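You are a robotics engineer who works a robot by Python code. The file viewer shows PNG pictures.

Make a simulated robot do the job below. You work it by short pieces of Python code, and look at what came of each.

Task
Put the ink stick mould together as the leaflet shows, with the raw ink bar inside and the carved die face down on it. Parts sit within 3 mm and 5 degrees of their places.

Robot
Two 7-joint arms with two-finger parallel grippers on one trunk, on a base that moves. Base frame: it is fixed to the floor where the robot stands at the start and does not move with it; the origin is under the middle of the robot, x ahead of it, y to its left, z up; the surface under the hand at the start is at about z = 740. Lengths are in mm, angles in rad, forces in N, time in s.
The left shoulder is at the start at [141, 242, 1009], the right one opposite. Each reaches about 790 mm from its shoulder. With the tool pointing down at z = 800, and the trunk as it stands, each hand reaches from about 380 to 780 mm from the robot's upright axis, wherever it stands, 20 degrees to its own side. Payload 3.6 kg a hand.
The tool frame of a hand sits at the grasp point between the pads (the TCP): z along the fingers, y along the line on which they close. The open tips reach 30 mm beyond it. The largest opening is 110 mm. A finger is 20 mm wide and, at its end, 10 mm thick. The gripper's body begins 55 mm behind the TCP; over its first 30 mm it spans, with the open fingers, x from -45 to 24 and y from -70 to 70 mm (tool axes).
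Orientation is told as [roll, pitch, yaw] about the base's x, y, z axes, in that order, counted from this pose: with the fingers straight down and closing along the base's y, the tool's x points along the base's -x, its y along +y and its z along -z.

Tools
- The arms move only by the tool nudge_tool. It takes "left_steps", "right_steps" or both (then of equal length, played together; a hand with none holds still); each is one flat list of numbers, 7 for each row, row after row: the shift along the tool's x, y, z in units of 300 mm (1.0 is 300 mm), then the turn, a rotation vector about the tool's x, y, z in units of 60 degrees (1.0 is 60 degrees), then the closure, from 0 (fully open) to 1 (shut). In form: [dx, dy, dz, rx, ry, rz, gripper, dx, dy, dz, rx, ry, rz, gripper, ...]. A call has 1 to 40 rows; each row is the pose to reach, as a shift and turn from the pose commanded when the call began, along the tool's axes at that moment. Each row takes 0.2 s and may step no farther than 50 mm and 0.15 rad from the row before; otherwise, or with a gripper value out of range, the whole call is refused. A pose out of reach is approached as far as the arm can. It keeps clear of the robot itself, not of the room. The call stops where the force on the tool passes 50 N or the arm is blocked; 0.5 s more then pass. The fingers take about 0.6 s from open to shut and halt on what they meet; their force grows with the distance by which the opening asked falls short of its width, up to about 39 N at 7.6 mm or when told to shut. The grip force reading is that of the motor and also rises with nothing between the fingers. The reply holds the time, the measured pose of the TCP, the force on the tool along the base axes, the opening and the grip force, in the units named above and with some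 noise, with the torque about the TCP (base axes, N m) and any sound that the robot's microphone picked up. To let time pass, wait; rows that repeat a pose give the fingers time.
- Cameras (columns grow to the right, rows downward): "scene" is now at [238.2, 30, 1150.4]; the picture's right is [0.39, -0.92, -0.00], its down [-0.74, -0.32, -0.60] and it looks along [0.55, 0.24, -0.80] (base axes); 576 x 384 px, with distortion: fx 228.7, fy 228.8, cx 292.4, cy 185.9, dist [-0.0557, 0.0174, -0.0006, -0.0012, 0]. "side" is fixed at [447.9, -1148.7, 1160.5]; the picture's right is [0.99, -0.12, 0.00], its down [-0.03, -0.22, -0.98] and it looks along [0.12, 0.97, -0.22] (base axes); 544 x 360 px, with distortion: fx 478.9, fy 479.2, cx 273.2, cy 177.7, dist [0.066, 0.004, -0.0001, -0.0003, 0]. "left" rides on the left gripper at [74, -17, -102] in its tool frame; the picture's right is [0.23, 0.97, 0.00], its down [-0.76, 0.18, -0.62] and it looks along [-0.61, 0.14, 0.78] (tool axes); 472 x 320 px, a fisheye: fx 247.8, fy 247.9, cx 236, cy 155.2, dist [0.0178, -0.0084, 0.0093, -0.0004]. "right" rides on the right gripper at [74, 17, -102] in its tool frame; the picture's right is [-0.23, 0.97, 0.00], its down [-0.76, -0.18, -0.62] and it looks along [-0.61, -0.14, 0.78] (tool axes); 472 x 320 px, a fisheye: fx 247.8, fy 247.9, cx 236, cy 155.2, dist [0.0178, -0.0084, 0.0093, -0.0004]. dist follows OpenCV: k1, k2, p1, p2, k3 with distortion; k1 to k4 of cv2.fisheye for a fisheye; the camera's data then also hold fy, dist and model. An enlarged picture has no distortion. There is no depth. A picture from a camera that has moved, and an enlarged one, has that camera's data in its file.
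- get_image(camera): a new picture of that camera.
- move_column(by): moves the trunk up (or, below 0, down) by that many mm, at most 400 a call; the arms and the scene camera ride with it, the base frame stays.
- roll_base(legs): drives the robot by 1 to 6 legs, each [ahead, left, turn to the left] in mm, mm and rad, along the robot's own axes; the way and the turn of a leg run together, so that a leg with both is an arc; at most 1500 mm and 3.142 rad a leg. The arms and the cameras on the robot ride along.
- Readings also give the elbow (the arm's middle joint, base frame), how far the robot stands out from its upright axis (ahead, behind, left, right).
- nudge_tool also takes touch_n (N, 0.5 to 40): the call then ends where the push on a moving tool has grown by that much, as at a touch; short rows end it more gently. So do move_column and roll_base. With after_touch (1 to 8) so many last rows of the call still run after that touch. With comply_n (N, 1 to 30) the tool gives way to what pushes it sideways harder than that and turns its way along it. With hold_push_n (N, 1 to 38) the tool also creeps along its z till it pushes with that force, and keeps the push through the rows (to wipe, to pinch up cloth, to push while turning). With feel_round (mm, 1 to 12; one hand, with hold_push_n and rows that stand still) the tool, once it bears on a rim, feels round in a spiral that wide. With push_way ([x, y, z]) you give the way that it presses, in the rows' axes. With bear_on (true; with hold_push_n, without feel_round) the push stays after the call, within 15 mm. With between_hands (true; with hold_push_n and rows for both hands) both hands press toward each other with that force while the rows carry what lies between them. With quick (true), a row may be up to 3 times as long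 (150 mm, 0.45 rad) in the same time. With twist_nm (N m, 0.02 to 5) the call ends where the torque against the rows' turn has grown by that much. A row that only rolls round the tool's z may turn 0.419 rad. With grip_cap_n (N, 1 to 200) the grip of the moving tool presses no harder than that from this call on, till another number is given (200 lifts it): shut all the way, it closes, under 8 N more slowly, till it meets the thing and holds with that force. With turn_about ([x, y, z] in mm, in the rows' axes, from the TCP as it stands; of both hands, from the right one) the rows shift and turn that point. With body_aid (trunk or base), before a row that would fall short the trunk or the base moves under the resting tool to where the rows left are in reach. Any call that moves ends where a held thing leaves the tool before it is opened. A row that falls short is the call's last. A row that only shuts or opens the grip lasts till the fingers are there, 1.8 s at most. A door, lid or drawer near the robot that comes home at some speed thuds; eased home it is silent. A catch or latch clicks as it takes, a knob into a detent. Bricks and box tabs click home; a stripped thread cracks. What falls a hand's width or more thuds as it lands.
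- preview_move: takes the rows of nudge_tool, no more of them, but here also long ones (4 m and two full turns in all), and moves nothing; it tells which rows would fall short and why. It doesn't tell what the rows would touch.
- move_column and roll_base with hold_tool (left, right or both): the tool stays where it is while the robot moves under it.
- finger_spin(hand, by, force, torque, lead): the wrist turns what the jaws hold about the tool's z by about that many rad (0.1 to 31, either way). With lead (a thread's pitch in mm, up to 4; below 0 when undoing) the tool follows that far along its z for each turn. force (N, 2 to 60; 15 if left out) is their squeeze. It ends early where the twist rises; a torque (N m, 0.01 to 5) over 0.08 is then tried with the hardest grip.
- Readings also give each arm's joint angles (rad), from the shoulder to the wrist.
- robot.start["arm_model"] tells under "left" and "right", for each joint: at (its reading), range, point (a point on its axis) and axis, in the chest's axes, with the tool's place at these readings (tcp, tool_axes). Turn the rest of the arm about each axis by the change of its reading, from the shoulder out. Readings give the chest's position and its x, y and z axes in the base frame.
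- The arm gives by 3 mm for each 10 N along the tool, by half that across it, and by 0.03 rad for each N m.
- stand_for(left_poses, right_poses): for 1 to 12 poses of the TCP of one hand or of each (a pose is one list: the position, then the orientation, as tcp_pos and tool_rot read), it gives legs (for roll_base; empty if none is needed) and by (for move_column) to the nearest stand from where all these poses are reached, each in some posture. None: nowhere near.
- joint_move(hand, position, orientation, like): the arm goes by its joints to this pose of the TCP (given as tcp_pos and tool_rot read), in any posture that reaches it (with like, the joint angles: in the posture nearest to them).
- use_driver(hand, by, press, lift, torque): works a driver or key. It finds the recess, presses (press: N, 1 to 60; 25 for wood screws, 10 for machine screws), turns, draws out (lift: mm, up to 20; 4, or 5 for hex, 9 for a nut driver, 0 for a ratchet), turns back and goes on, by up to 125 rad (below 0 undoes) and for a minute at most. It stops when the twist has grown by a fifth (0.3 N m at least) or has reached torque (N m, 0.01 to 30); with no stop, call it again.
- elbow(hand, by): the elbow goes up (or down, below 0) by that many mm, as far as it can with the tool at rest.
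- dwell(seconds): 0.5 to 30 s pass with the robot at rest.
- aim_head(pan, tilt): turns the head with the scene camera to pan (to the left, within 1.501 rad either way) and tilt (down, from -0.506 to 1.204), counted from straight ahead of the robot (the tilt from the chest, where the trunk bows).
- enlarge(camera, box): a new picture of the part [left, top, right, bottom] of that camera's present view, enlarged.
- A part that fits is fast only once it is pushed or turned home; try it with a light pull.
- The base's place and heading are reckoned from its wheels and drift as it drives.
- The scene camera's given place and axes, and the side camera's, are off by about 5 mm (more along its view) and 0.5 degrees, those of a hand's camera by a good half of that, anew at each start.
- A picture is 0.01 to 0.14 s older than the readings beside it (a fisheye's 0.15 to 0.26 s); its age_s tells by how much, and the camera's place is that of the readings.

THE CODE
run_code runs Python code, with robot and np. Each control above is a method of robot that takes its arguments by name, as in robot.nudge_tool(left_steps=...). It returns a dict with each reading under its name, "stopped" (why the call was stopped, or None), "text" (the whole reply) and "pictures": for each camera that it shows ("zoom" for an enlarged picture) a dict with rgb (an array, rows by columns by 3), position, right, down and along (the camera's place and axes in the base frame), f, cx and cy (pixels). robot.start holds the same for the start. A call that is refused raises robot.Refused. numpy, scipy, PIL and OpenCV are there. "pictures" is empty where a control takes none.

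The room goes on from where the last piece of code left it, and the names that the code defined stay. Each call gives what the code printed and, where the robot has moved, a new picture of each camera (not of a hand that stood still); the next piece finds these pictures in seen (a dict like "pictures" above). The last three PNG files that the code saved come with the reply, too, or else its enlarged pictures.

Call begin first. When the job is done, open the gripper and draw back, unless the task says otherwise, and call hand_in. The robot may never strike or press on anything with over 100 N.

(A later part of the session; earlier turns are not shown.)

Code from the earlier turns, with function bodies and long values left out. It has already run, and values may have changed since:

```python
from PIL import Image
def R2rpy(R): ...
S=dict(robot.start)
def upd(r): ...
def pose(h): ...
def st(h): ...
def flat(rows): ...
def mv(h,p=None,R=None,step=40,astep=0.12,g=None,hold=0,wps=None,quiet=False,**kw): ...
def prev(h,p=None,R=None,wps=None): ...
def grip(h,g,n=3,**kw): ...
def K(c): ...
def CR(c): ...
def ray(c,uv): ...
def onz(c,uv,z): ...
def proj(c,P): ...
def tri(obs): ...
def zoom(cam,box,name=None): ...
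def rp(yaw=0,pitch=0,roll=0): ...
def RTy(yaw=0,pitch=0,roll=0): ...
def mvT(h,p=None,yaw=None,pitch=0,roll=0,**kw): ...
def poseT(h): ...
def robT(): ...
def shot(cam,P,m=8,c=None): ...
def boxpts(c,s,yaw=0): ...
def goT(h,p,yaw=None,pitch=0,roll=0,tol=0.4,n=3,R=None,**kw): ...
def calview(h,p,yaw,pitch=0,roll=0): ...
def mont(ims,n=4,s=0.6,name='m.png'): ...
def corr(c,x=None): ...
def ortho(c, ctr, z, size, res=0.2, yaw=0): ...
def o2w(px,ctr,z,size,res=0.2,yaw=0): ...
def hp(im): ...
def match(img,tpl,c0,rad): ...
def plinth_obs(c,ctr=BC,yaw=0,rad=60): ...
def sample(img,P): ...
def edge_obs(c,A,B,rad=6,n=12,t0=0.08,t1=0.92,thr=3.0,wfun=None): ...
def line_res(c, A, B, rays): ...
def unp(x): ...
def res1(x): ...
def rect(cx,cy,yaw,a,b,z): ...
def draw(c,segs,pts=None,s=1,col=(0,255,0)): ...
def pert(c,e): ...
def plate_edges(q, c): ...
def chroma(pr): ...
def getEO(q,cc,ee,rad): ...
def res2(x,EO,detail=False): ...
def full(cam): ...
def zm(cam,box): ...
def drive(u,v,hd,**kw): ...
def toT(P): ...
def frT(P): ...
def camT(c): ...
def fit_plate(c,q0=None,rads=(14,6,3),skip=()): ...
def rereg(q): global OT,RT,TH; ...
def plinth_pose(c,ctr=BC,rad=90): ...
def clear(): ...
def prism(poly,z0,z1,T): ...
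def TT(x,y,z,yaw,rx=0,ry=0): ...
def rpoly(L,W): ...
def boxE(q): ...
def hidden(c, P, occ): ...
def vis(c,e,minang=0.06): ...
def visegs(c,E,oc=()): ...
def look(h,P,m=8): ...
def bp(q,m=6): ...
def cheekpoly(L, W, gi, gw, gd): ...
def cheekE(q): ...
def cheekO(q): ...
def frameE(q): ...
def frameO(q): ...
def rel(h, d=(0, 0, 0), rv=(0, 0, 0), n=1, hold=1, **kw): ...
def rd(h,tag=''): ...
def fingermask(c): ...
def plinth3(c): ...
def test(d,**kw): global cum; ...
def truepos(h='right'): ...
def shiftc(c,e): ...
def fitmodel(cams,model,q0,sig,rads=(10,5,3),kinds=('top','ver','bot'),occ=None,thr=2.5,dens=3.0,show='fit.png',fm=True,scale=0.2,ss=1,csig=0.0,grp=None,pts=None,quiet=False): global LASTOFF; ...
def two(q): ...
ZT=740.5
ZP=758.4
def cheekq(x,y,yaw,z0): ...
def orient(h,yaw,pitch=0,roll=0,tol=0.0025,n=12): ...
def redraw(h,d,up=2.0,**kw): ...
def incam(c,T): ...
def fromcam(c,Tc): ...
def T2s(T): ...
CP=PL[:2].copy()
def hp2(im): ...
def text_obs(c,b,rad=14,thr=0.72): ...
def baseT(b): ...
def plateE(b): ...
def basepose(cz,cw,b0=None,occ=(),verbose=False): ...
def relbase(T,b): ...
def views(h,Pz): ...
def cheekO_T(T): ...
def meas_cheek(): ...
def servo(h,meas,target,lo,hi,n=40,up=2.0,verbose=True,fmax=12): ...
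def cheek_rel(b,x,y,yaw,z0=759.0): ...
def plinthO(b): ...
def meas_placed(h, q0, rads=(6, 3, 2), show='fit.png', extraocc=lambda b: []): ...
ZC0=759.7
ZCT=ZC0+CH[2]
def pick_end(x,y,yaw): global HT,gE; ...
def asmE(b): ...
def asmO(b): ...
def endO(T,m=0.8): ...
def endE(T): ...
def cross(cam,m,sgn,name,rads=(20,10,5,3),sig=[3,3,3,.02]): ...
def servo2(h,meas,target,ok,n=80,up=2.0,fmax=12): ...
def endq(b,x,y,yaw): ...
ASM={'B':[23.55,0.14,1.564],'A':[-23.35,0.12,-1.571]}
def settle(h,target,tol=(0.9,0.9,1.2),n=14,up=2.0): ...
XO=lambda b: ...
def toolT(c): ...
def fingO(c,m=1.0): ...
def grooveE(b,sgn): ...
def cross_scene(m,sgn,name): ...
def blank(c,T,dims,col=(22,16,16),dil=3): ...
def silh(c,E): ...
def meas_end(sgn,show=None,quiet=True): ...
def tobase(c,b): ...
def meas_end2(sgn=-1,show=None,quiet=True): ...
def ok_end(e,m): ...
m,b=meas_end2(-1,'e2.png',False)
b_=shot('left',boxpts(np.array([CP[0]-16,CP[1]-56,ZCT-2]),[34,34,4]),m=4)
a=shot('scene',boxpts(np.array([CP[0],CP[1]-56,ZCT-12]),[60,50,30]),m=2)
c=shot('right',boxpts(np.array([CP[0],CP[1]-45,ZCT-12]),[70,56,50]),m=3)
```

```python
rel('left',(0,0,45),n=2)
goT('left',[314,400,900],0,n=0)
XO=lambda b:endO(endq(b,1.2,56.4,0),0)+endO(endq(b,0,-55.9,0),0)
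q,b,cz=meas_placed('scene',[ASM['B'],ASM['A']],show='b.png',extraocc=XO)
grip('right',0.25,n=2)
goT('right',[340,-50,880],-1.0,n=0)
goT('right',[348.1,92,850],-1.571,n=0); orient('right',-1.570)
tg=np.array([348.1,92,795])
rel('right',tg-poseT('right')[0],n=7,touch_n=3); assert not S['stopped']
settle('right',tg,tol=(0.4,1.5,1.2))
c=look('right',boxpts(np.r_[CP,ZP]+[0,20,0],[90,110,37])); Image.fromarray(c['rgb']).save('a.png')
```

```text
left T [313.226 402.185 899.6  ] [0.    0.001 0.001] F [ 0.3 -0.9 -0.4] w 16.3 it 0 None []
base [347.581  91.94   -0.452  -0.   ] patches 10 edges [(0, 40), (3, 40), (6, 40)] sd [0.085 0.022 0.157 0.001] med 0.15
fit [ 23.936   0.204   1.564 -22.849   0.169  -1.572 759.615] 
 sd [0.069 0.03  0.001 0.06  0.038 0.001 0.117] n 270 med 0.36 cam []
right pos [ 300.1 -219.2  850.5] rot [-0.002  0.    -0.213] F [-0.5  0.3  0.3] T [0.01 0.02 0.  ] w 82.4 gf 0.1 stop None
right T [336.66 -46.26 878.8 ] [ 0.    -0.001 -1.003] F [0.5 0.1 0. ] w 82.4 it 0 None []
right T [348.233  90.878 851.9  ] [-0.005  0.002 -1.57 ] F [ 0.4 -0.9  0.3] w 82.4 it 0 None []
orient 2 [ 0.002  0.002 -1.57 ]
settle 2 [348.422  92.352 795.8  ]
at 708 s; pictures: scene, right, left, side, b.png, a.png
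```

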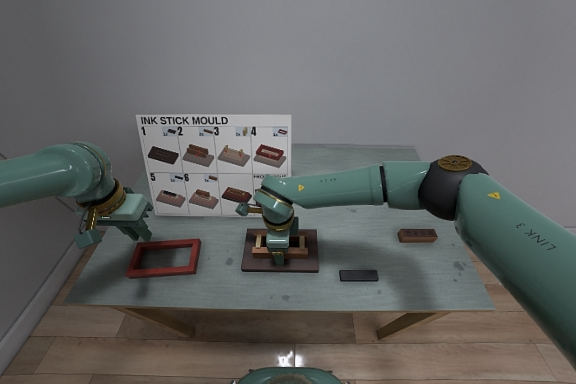

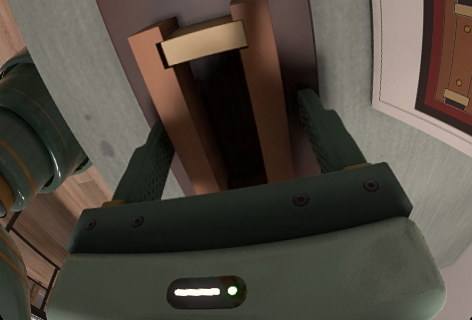

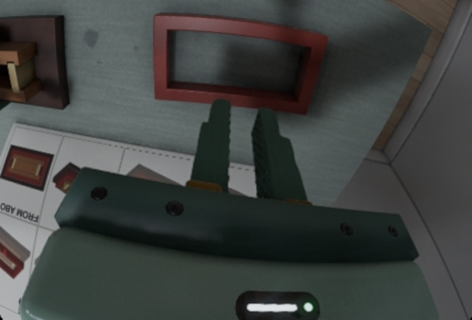

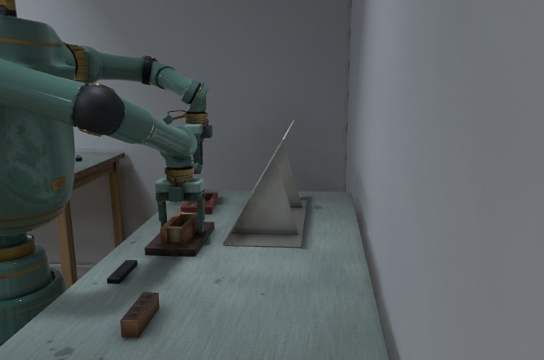

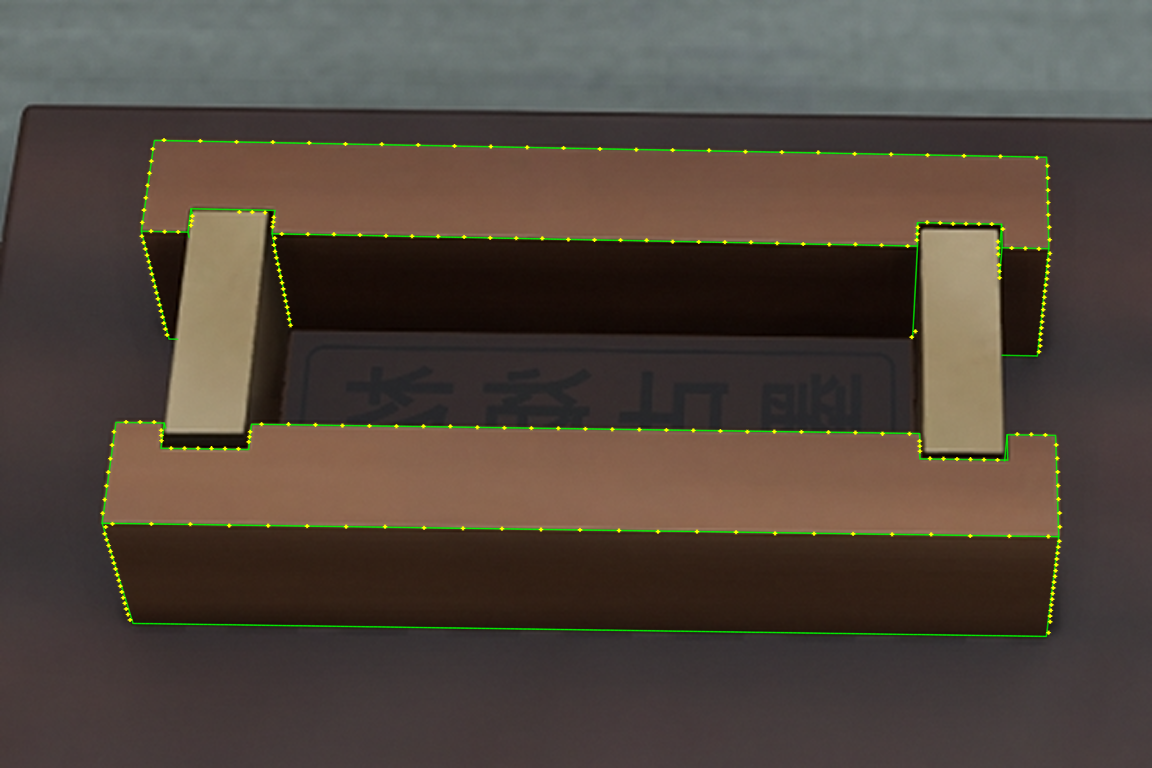

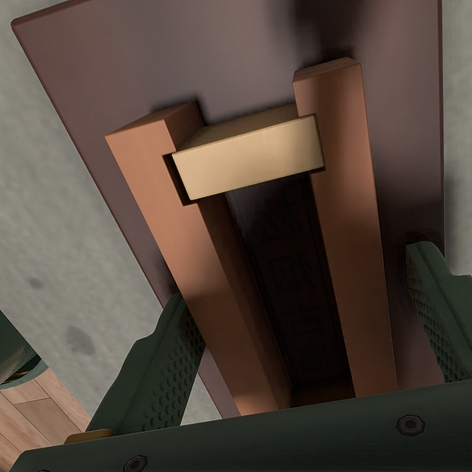

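```python
grip('right',0.382,n=3)
grip('right',0.5,n=5,grip_cap_n=5)
upd(robot.dwell(seconds=0.7)); st('right')
c=shot('right',boxpts(np.r_[CP,ZP]+[0,20,0],[90,110,37])); Image.fromarray(c['rgb']).save('c.png')
grip('right',0.25,n=3)
rel('right',(0,0,70),n=5,touch_n=3)
goT('right',[347.6,105,875],-1.571,n=0)
ASM={'B':[22.5,0.15,1.5708],'A':[-22.5,0.15,-1.5708]}
XO=lambda b:endO(endq(b,0,56.4,0),0)+endO(endq(b,0,-55.9,0),0)
q,b,cz=meas_placed('right',[ASM['B'],ASM['A']],show='a.png',extraocc=XO)
goT('right',[335,-150,900],-1.0,n=0)
q,b,cz=meas_placed('scene',[ASM['B'],ASM['A']],show='b.png',extraocc=XO)
```

```text
right pos [364.7  15.4 796.1] rot [ 0.003  0.    -1.788] F [ 0.1 -0.3  0.1] T [ 0.02  0.   -0.01] w 67.6 gf 0.1 stop None
right pos [364.1  14.9 796.1] rot [ 0.001  0.    -1.786] F [-0.7  0.  -0.4] T [0.01 0.03 0.04] w 60.8 gf 7.6 stop None
right pos [364.1  14.9 796.1] rot [ 0.001  0.    -1.786] F [-1.3  0.6 -0.8] T [0.   0.01 0.05] w 60.8 gf 7.8 stop None
right pos [364.3  15.  795.6] rot [ 0.009  0.    -1.786] F [0. 0. 1.] T [0.01 0.03 0.02] w 82.9 gf 0.1 stop None
right T [346.396 105.831 874.4  ] [-0.003  0.    -1.572] F [ 0.3 -0.2 -0.7] w 82.9 it 0 None []
base [348.104  91.586   1.174  -0.   ] patches 26 edges [(0, 27), (3, 24), (6, 5), (9, 40)] sd [0.019 0.044 0.091 0.   ] med 0.32
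fit [ 22.265   0.099   1.568 -22.725   0.055  -1.57  759.544] 
 sd [0.029 0.055 0.001 0.034 0.047 0.001 0.102] n 258 med 0.39 cam []
right T [ 335.821 -149.625  899.   ] [-0.005  0.001 -0.999] F [-0.5  1.   0.3] w 82.9 it 0 None []
base [348.661  91.943  -0.512  -0.001] patches 10 edges [(0, 40), (3, 40), (6, 40)] sd [0.085 0.022 0.156 0.001] med 0.13
fit [ 22.781   0.188   1.571 -22.157   0.048  -1.571 759.567] 
 sd [0.07  0.03  0.001 0.062 0.04  0.001 0.118] n 254 med 0.38 cam []
at 724 s; pictures: scene, right, side, c.png, a.png, b.png
```

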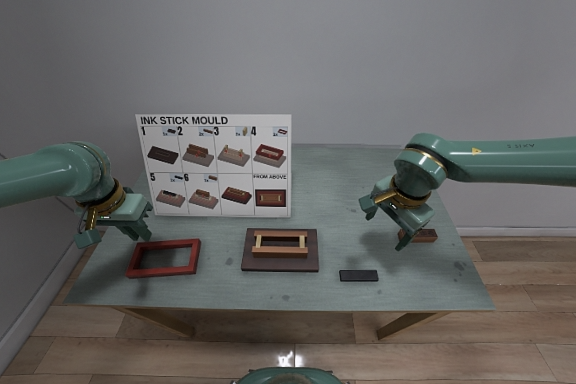

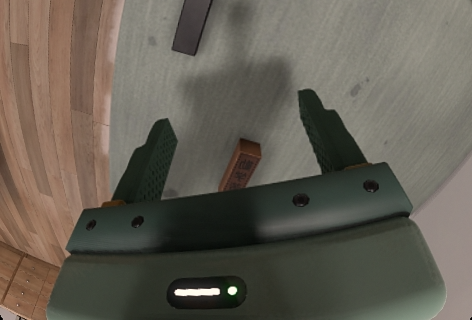

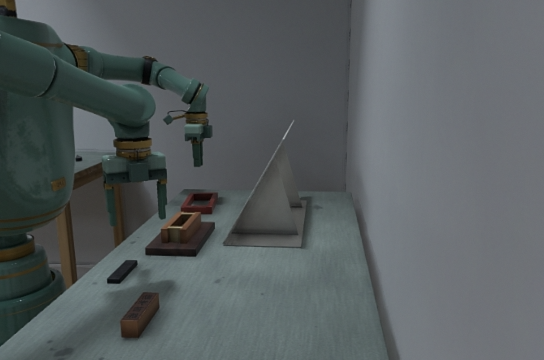

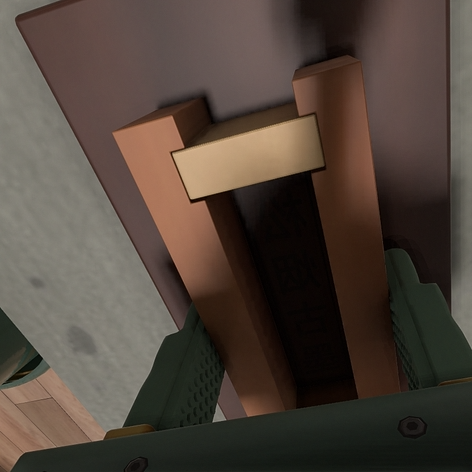

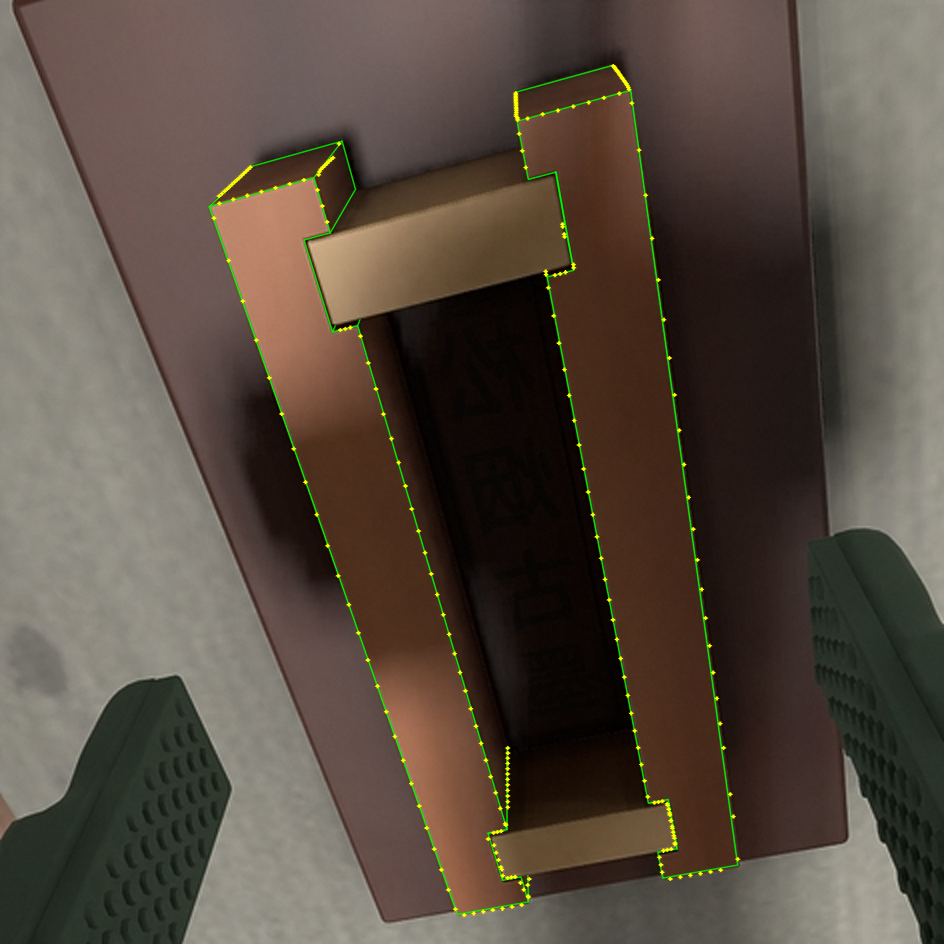

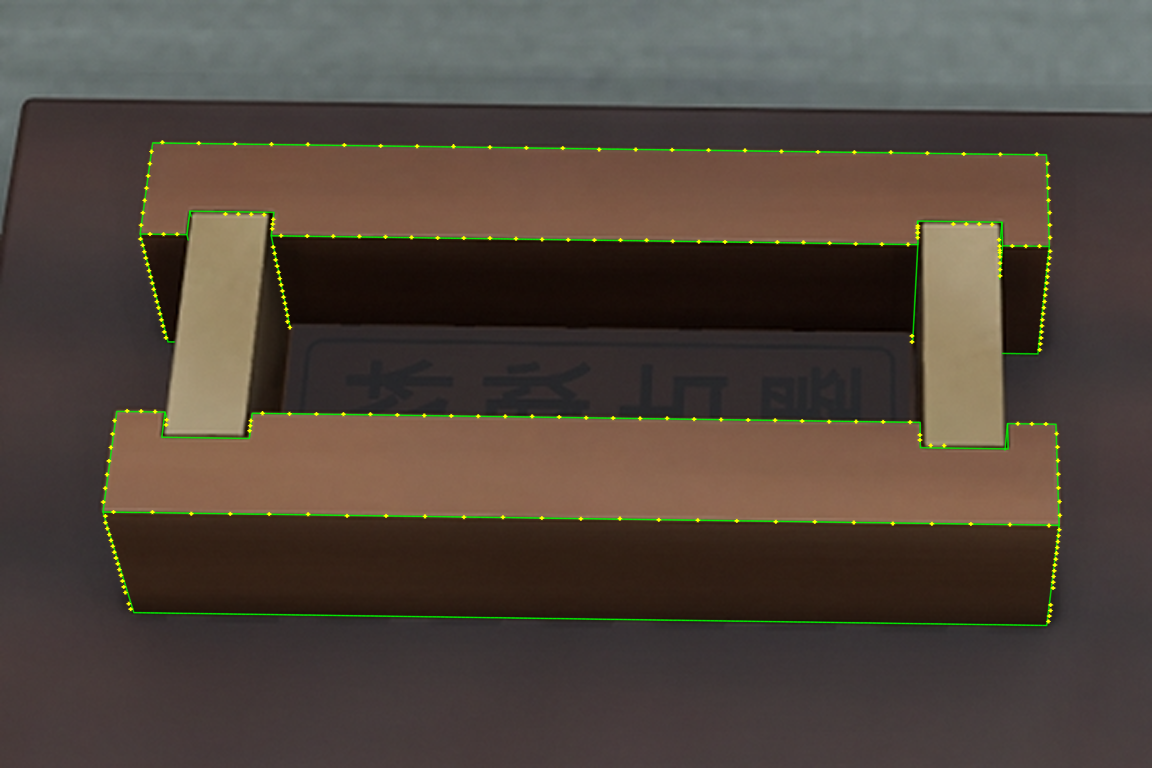

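```python
B0=np.array([348.6,91.9,0,0.]); CP0=CP.copy(); CP=B0[:2].copy()
ASM={'B':[22.48,0.14,1.570],'A':[-22.48,0.06,-1.5705]}
FR=np.array([169.9,91.8,23.6]); FI=np.array([142.3,63.2])
def frq(x,y,yaw,z0): return np.r_[x,y,yaw,FR,z0,FI]
grip('left',0.0,n=2)
goT('left',[313.8,400.3,850],-1.467,n=0); orient('left',-1.467)
qq=frq(313.8,400.3,1.675,ZT)
c=look('left',bp(qq,10)); qq=fitmodel([c],frameE,qq,[3,3,.03,0,0,0,.5,0,0],rads=(10,5,3),occ=lambda q:frameO(q)+fingO(c),show='a.png')
tg=np.array([qq[0],qq[1],780])
rel('left',tg-poseT('left')[0],n=9,touch_n=3); assert not S['stopped']
settle('left',tg)
grip('left',1.0,n=4,grip_cap_n=25)
gF=poseT('left'); print(gF); upd(robot.dwell(seconds=0.5))
c=look('left',boxpts(np.array([qq[0],qq[1]+30,ZT]),[100,120,25]))
qq=fitmodel([c],frameE,np.r_[gF[0][0],qq[1],gF[1][2]+np.pi,qq[3:]],[2,2,.01,0,0,0,.7,0,0],rads=(12,8,5,3),occ=lambda q:frameO(q)+fingO(c),dens=2,ss=2)
HT=incam(c,TT(qq[0],qq[1],qq[6],qq[2]))
```

```text
left pos [395.3 324.6 900.3] rot [-0.001  0.001 -0.213] F [-0.2  0.  -0.3] T [ 0.   -0.03  0.01] w 110.1 gf 0.0 stop None
left T [312.139 401.538 851.4  ] [-0.003  0.005 -1.468] F [ 0.9 -0.4 -0.2] w 110.1 it 0 None []
orient 1 [ 0.001  0.001 -1.469]
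fit [315.68  399.055   1.673 169.9    91.8    23.6   739.133 142.3    63.2  ] 
 sd [0.039 0.051 0.001 0.    0.    0.    0.082 0.    0.   ] n 181 med 0.64 cam []
settle 6 [315.567 398.5   780.3  ]
left pos [398.3 321.5 780.1] rot [-0.003  0.002 -1.684] F [-0.3  0.6 -0.2] T [ 0.01 -0.02  0.  ] w 92.5 gf 22.8 stop None
(array([316.034, 398.705, 780.1  ]), array([-0.003,  0.002, -1.469]))
fit [316.516 399.173   1.674 169.9    91.8    23.6   738.603 142.3    63.2  ] 
 sd [0.03  0.039 0.001 0.    0.    0.    0.107 0.    0.   ] n 144 med 0.49 cam []
at 741 s; pictures: scene, left, side, a.png, fit.png
```

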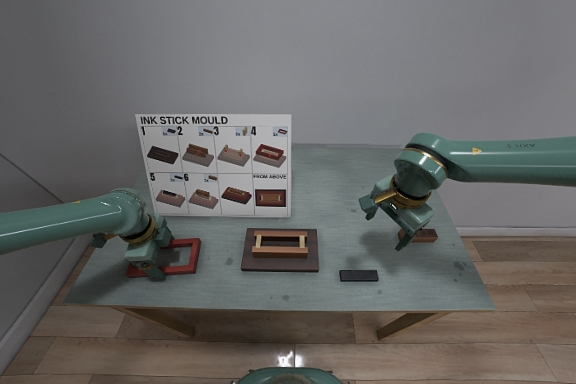

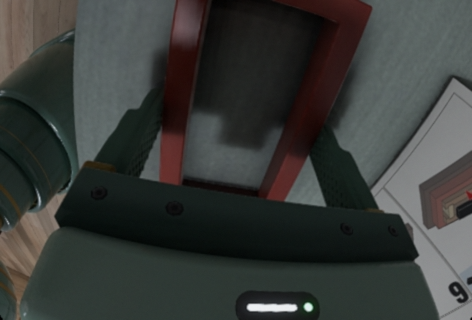

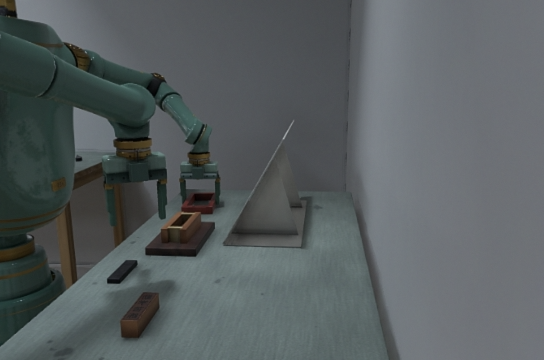

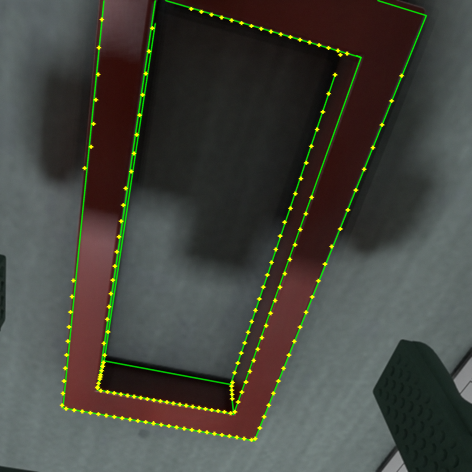

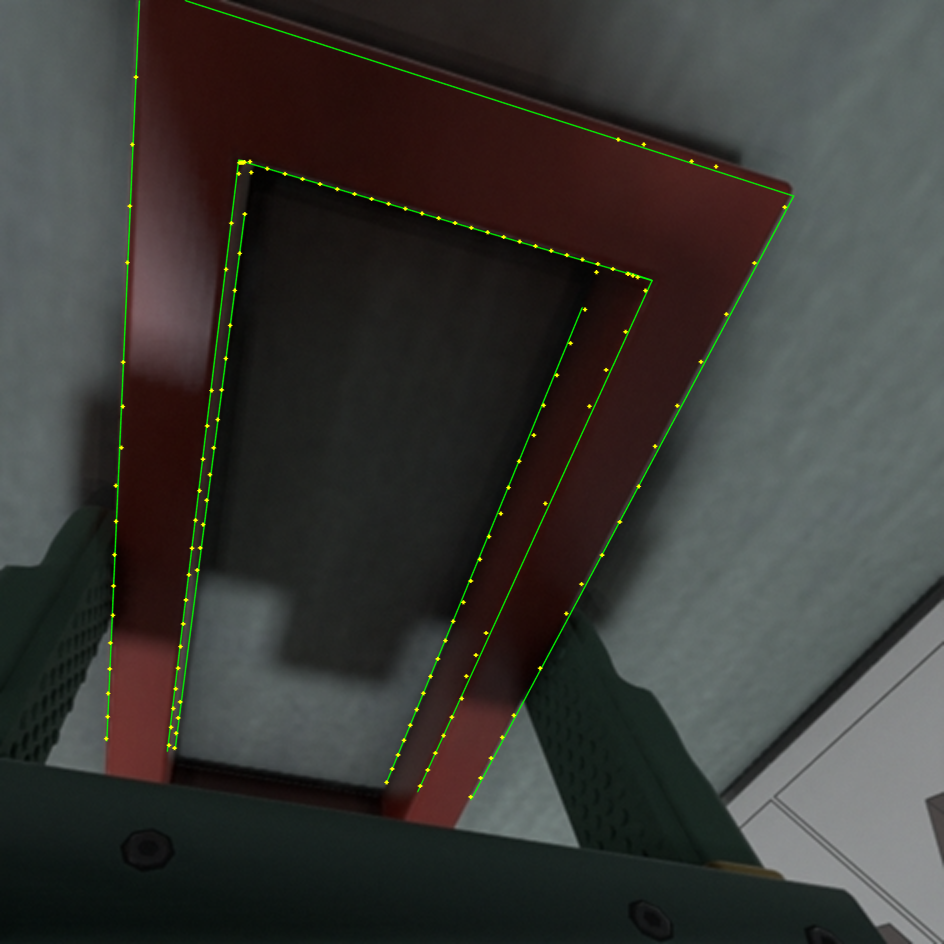

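```python
rel('left',(0,0,85),n=5)
goT('right',[335,-130,870],0.0,n=0)
goT('left',[348.6,91.5,865],-1.572,n=0); orient('left',-1.572,pitch=0.002,roll=-0.002)
T=fromcam(full('left'),HT); print(T2s(T))
rel('left',np.array([CP[0],CP[1],ZCT+6])-T[1],n=4,touch_n=3); print(S['stopped'])
upd(robot.dwell(seconds=0.5))
PF=boxpts(np.r_[CP,ZT],[125,205,90])
cl=full('left'); T=fromcam(cl,HT); print(T2s(T))
a=shot('scene',PF,m=2); b_=shot('left',boxpts(np.r_[CP,ZCT]+[0,15,0],[100,150,25]),c=cl,m=2); c=shot('right',PF,m=2)
def frE(T,d=None):
    d=np.r_[FR,FI] if d is None else d
    return prism(rpoly(d[0],d[1]),0,d[2],T)+prism(rpoly(d[3],d[4])[::-1],0,d[2],T)
def frO(T,d=None,m=0):
    d=np.r_[FR,FI] if d is None else d; R,p=T; L,W,H,l,w=d; L+=2*m;W+=2*m;l-=2*m;w-=2*m
    return [(R,p,[-L/2,-W/2,-m],[L/2,-w/2,H+m]),(R,p,[-L/2,w/2,-m],[L/2,W/2,H+m]),(R,p,[-L/2,-W/2,-m],[-l/2,W/2,H+m]),(R,p,[l/2,-W/2,-m],[L/2,W/2,H+m])]
for x,n in((a,'a.png'),(b_,'b.png'),(c,'c.png')):
    Image.fromarray(draw(x,visegs(x,frE(T)+asmE(B0)+plateE(B0),frO(T)+asmO(B0)+XO(B0)+fingO(cl)),s=2)).save(n)
```

```text
right T [ 332.947 -130.395  872.1  ] [-0.005 -0.003 -0.001] F [-0.4 -0.3 -1.1] w 82.9 it 0 None []
left T [348.596  89.217 864.4  ] [ 0.003 -0.005 -1.568] F [ 0.8  0.8 -1.2] w 92.5 it 0 None []
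orient 4 [ 0.     0.001 -1.573]
[348.004  88.74  827.052  -0.002   0.      1.572]
None
[348.536  93.683 802.844  -0.002   0.      1.571]
at 753 s; pictures: scene, right, left, side, a.png, b.png, c.png
```

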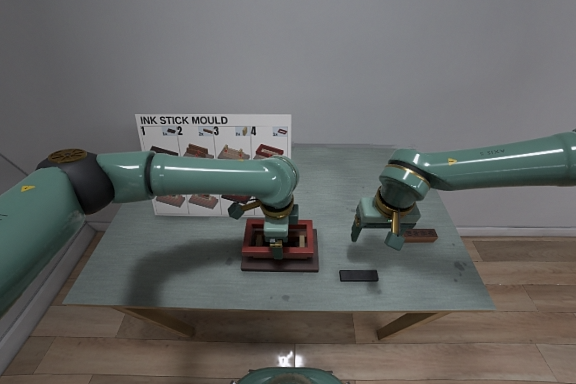

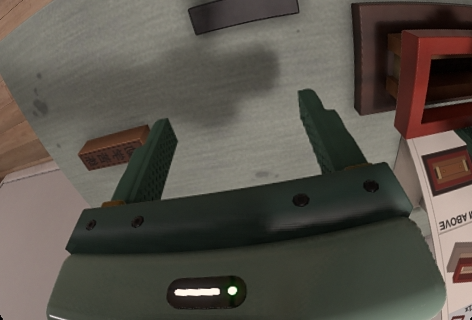

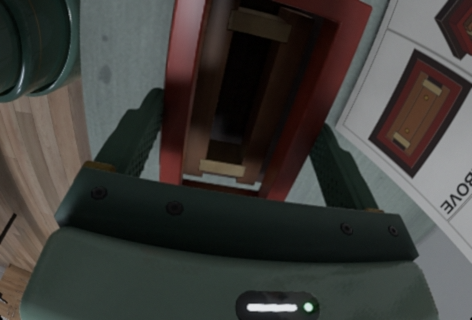

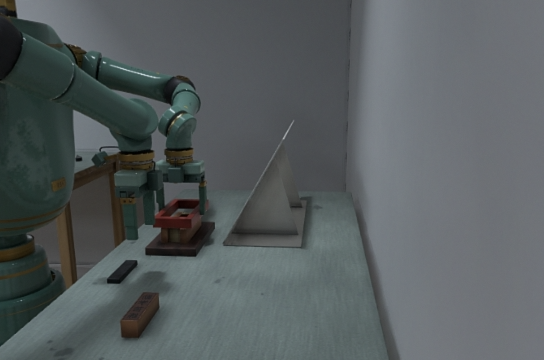

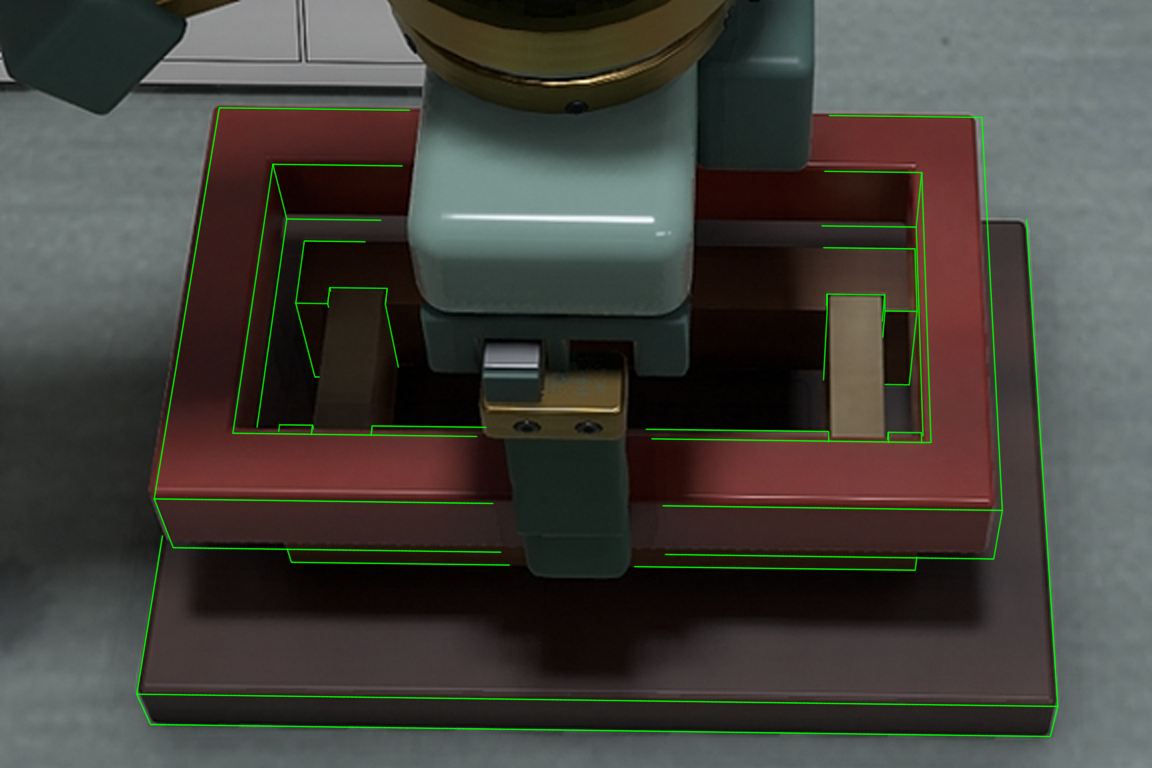

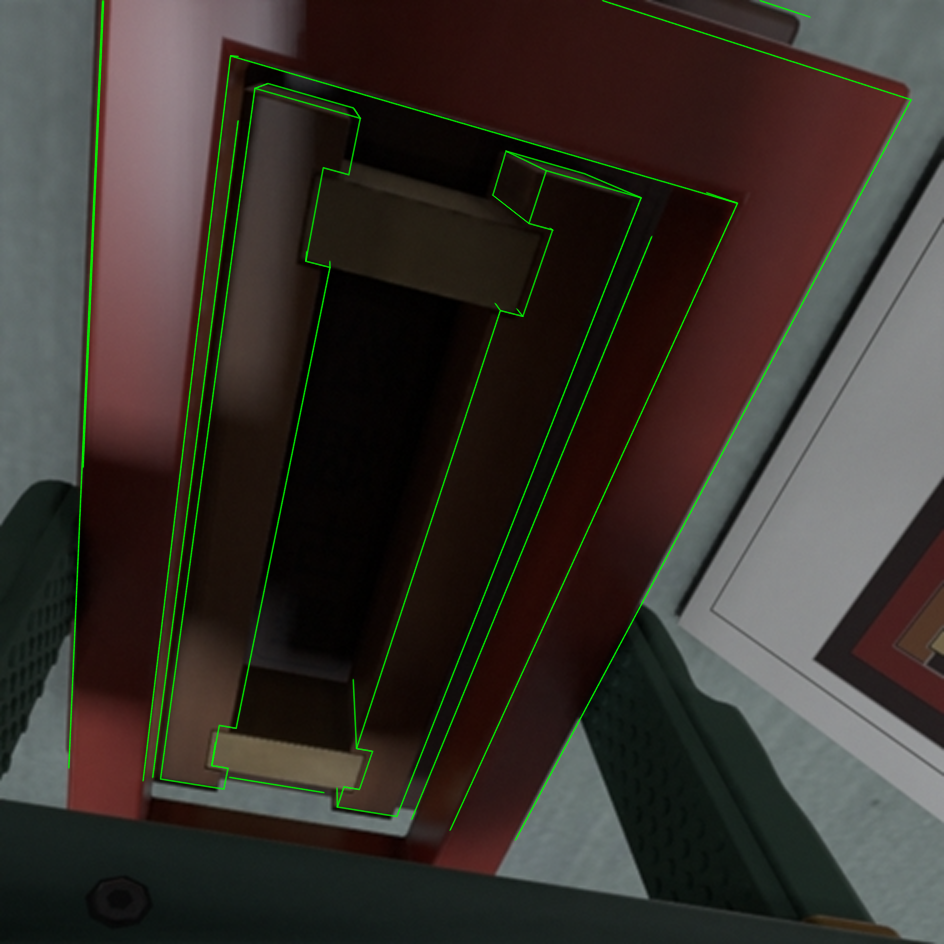

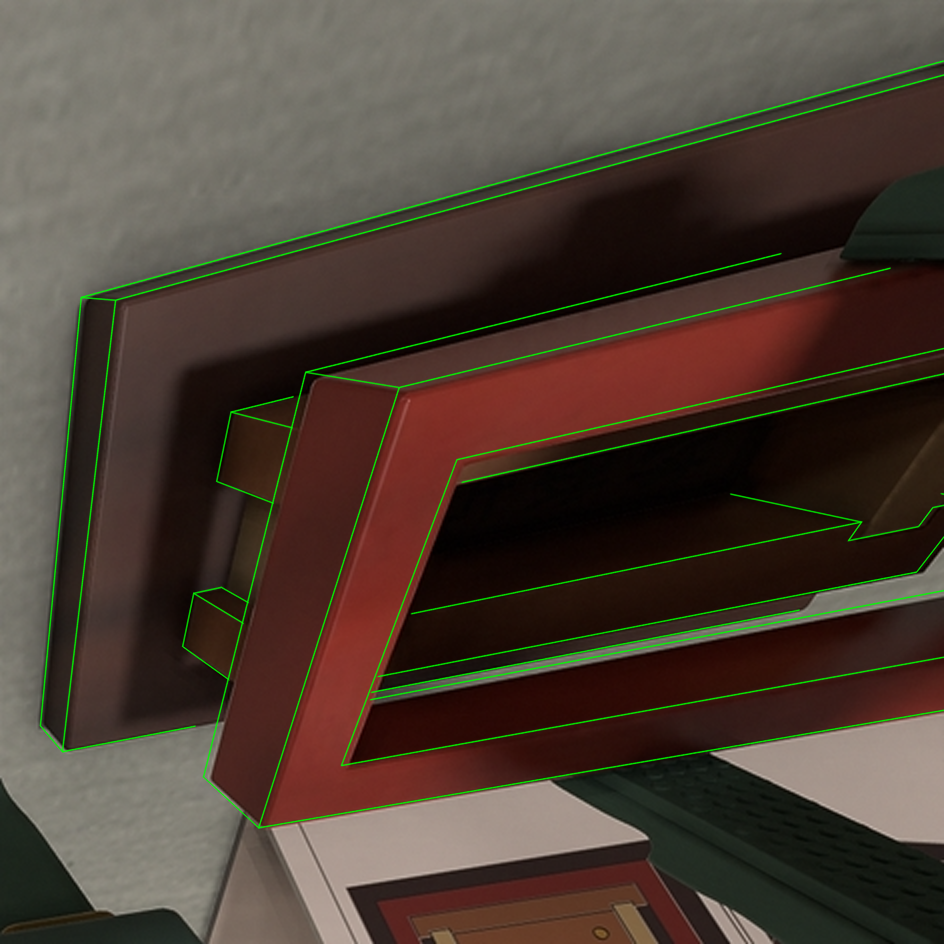

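```python
def endsE(b): return endE(endq(b,0,56.45,0))+endE(endq(b,0,-55.9,0))
def meas_frame(show=False,free=False,quiet=True):
    global FR,FI,HT
    upd(robot.dwell(seconds=0.5))
    cl=full('left'); T=fromcam(cl,HT); m0=relbase(T,B0)
    C=[shot('scene',boxpts(np.r_[CP,ZT+15],[110,200,70]),m=2),shot('left',boxpts(np.r_[CP,ZCT]+[0,15,0],[100,150,25]),c=cl,m=2),shot('right',boxpts(np.r_[CP,ZT+15]-[0,40,0],[110,120,70]),m=2)]
    Rb,pb=baseT(B0)
    def Tw(q): Tq=TT(q[0],q[1],q[2],q[3],m0[3],m0[4]); return (Rb@Tq[0],Rb@Tq[1]+pb)
    st_=asmE(B0)+[e for e in plateE(B0) if e[4]=='top' and (e[2]@[1,0,0]>-0.5)]; so=asmO(B0)+XO(B0)+fingO(cl,1.5)
    R_,p_=toolT(cl); so=so+[(R_,p_,[-50,-64,-200],[30,64,-54])]
    q0=np.r_[m0[:3],m0[5],FR,FI]; sg=[2,2,2,.004]+([1,1,.5,1,1] if free else [0]*5)
    q=fitmodel(C,lambda q:frE(Tw(q),q[4:])+st_,q0,sg,rads=(9,6,4,3),occ=lambda q:frO(Tw(q),q[4:])+so,dens=2.5,show='fit.png' if show else None,quiet=quiet,csig=1.0,thr=2)
    if free:
        FR,FI=q[4:7],q[7:9]; HT=incam(shiftc(cl,LASTOFF[1]),Tw(q))
    return np.r_[q[:3],m0[3:5],q[3]],m0
m,m0=meas_frame(True,True,False); print(m,m0)
m,m0=meas_frame(True,True,False); print(m,m0)
```

```text
fit [  1.304   3.014 802.91    1.569 170.204  91.785  22.092 141.07   62.626] 
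 sd [0.035 0.034 0.097 0.    0.074 0.076 0.079 0.068 0.068] n 983 med 0.48 cam [ 0.127  0.01  -0.377  1.486  0.481 -1.141 -0.007 -0.353 -0.66 ]
[  1.304   3.014 802.91   -0.002  -0.      1.569] [ -0.053   1.795 802.838  -0.002  -0.      1.57 ]
fit [  1.289   3.011 802.896   1.569 170.199  91.809  22.033 141.002  62.617] 
 sd [0.035 0.033 0.096 0.    0.074 0.075 0.078 0.068 0.068] n 973 med 0.49 cam [ 0.147  0.008 -0.421  1.476  0.461 -1.179  0.028 -0.298 -0.759]
[  1.289   3.011 802.896  -0.002   0.      1.569] [ -0.191   2.528 804.053  -0.002   0.      1.569]
at 754 s; pictures: scene, side, fit.png
```

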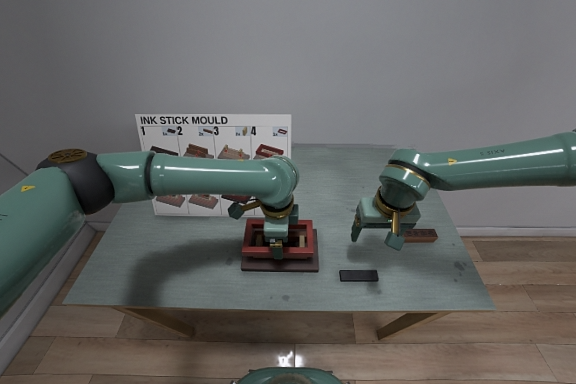

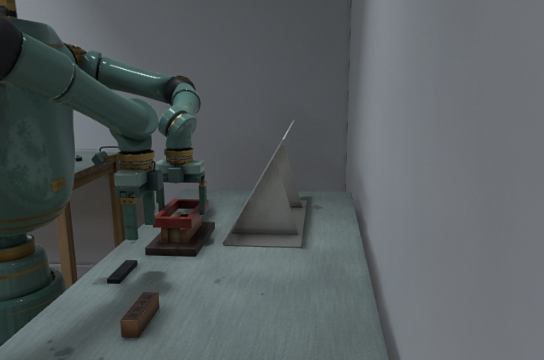

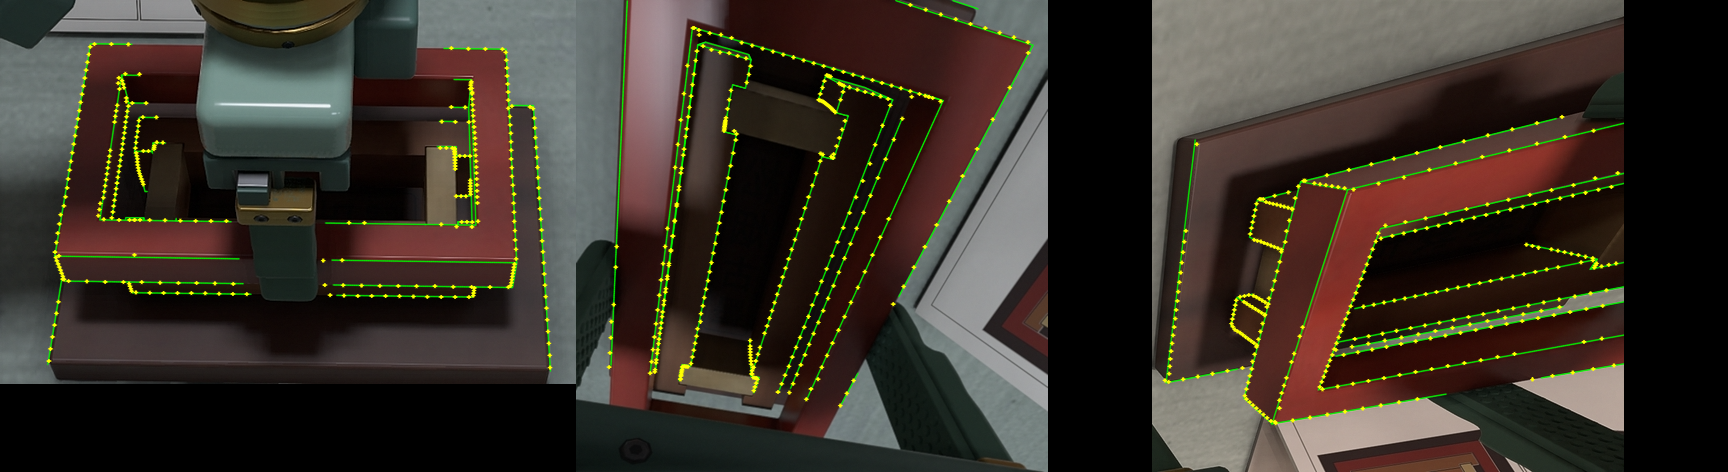

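```python
def centre(h,meas,target,n=6,up=1.5):
    cum=np.zeros(3); smp=[]; target=np.array(target,float)
    for i in range(n):
        m,b=meas(); e=m[:3]-target; print(i,e.round(2),m[3:].round(4),np.array(S[h+'_contact_force']))
        smp.append(cum-e); d=np.mean(smp,0)-cum; redraw(h,d,up); cum=cum+d
    m,b=meas(); print('last',(m[:3]-target).round(2),m[3:].round(4)); return m
m=centre('left',meas_frame,[0,0.1,ZCT+3.5],n=7)
r=rel('left',(0,0,-9),n=12,touch_n=2); print(S['stopped'],S['left_contact_force'])
m,m0=meas_frame(True); print(m,ZCT)
```

```text
0 [1.29 2.91 4.2 ] [-0.002  0.     1.569] [-0.5  0.3 -2.7]
1 [ 0.15 -0.64 -0.22] [-0.002 -0.     1.569] [-0.3  0.8 -1.7]
2 [-0.71 -0.81 -0.25] [-0.001  0.001  1.569] [ 1.   0.2 -1.1]
3 [-0.55 -0.5  -0.69] [-0.001  0.001  1.569] [ 0.2 -1.1 -1.7]
4 [-0.39 -0.72 -0.67] [-0.001  0.001  1.569] [ 0.  -0.2 -1.5]
5 [ 0.73 -0.41 -0.16] [-0.    -0.001  1.569] [ 0.5  0.  -1.4]
6 [-0.3  -0.56 -0.27] [-0.001 -0.001  1.57 ] [ 0.2  0.4 -1.2]
last [-0.94  0.12 -0.04] [-0.002 -0.     1.569]
None [0.0, 0.4, -1.6]
[  0.54    0.483 790.048  -0.001   0.      1.568] 795.2
at 767 s; pictures: scene, left, side, fit.png
```

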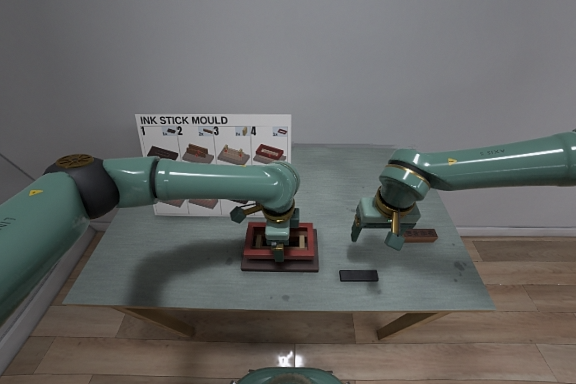

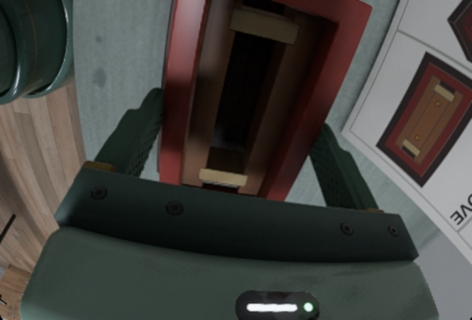

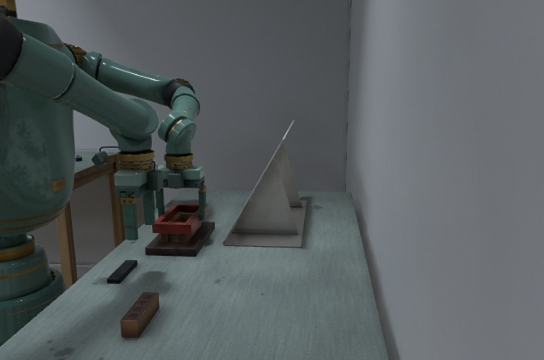

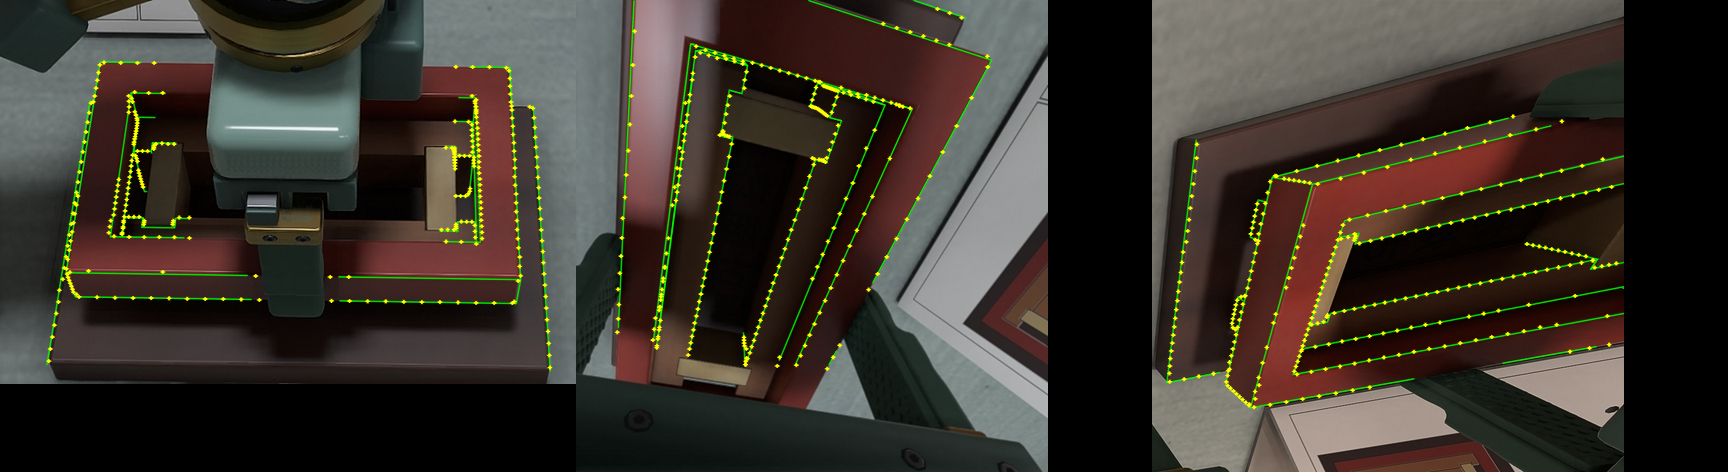

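```python
r=rel('left',(0,0,-26),n=18,touch_n=4); print(S['stopped'],S['left_contact_force'],poseT('left'))
if not S['stopped']:
    r=rel('left',(0,0,-9),n=12,touch_n=3.5); print(S['stopped'],S['left_contact_force'],poseT('left'))
m,m0=meas_frame(True); print(m,ZC0)
Image.fromarray(zm('side',[140,190,225,262])['rgb']).save('a.png')
```

```text
None [-0.7, -0.9, -1.3] (array([347.906,  90.499, 803.2  ]), array([ 0.   ,  0.001, -1.573]))
stopped in row 7 (left hand): the force on the tool changed by as much as was asked; the commanded pose now lies on the row's line, as far along as the tool got [-0.7, -0.3, -1.7] (array([349.418,  91.546, 800.   ]), array([ 0.   ,  0.001, -1.573]))
[ -0.182  -0.4   760.825  -0.002  -0.003   1.57 ] 759.7
at 774 s; pictures: scene, left, side, fit.png, a.png
```

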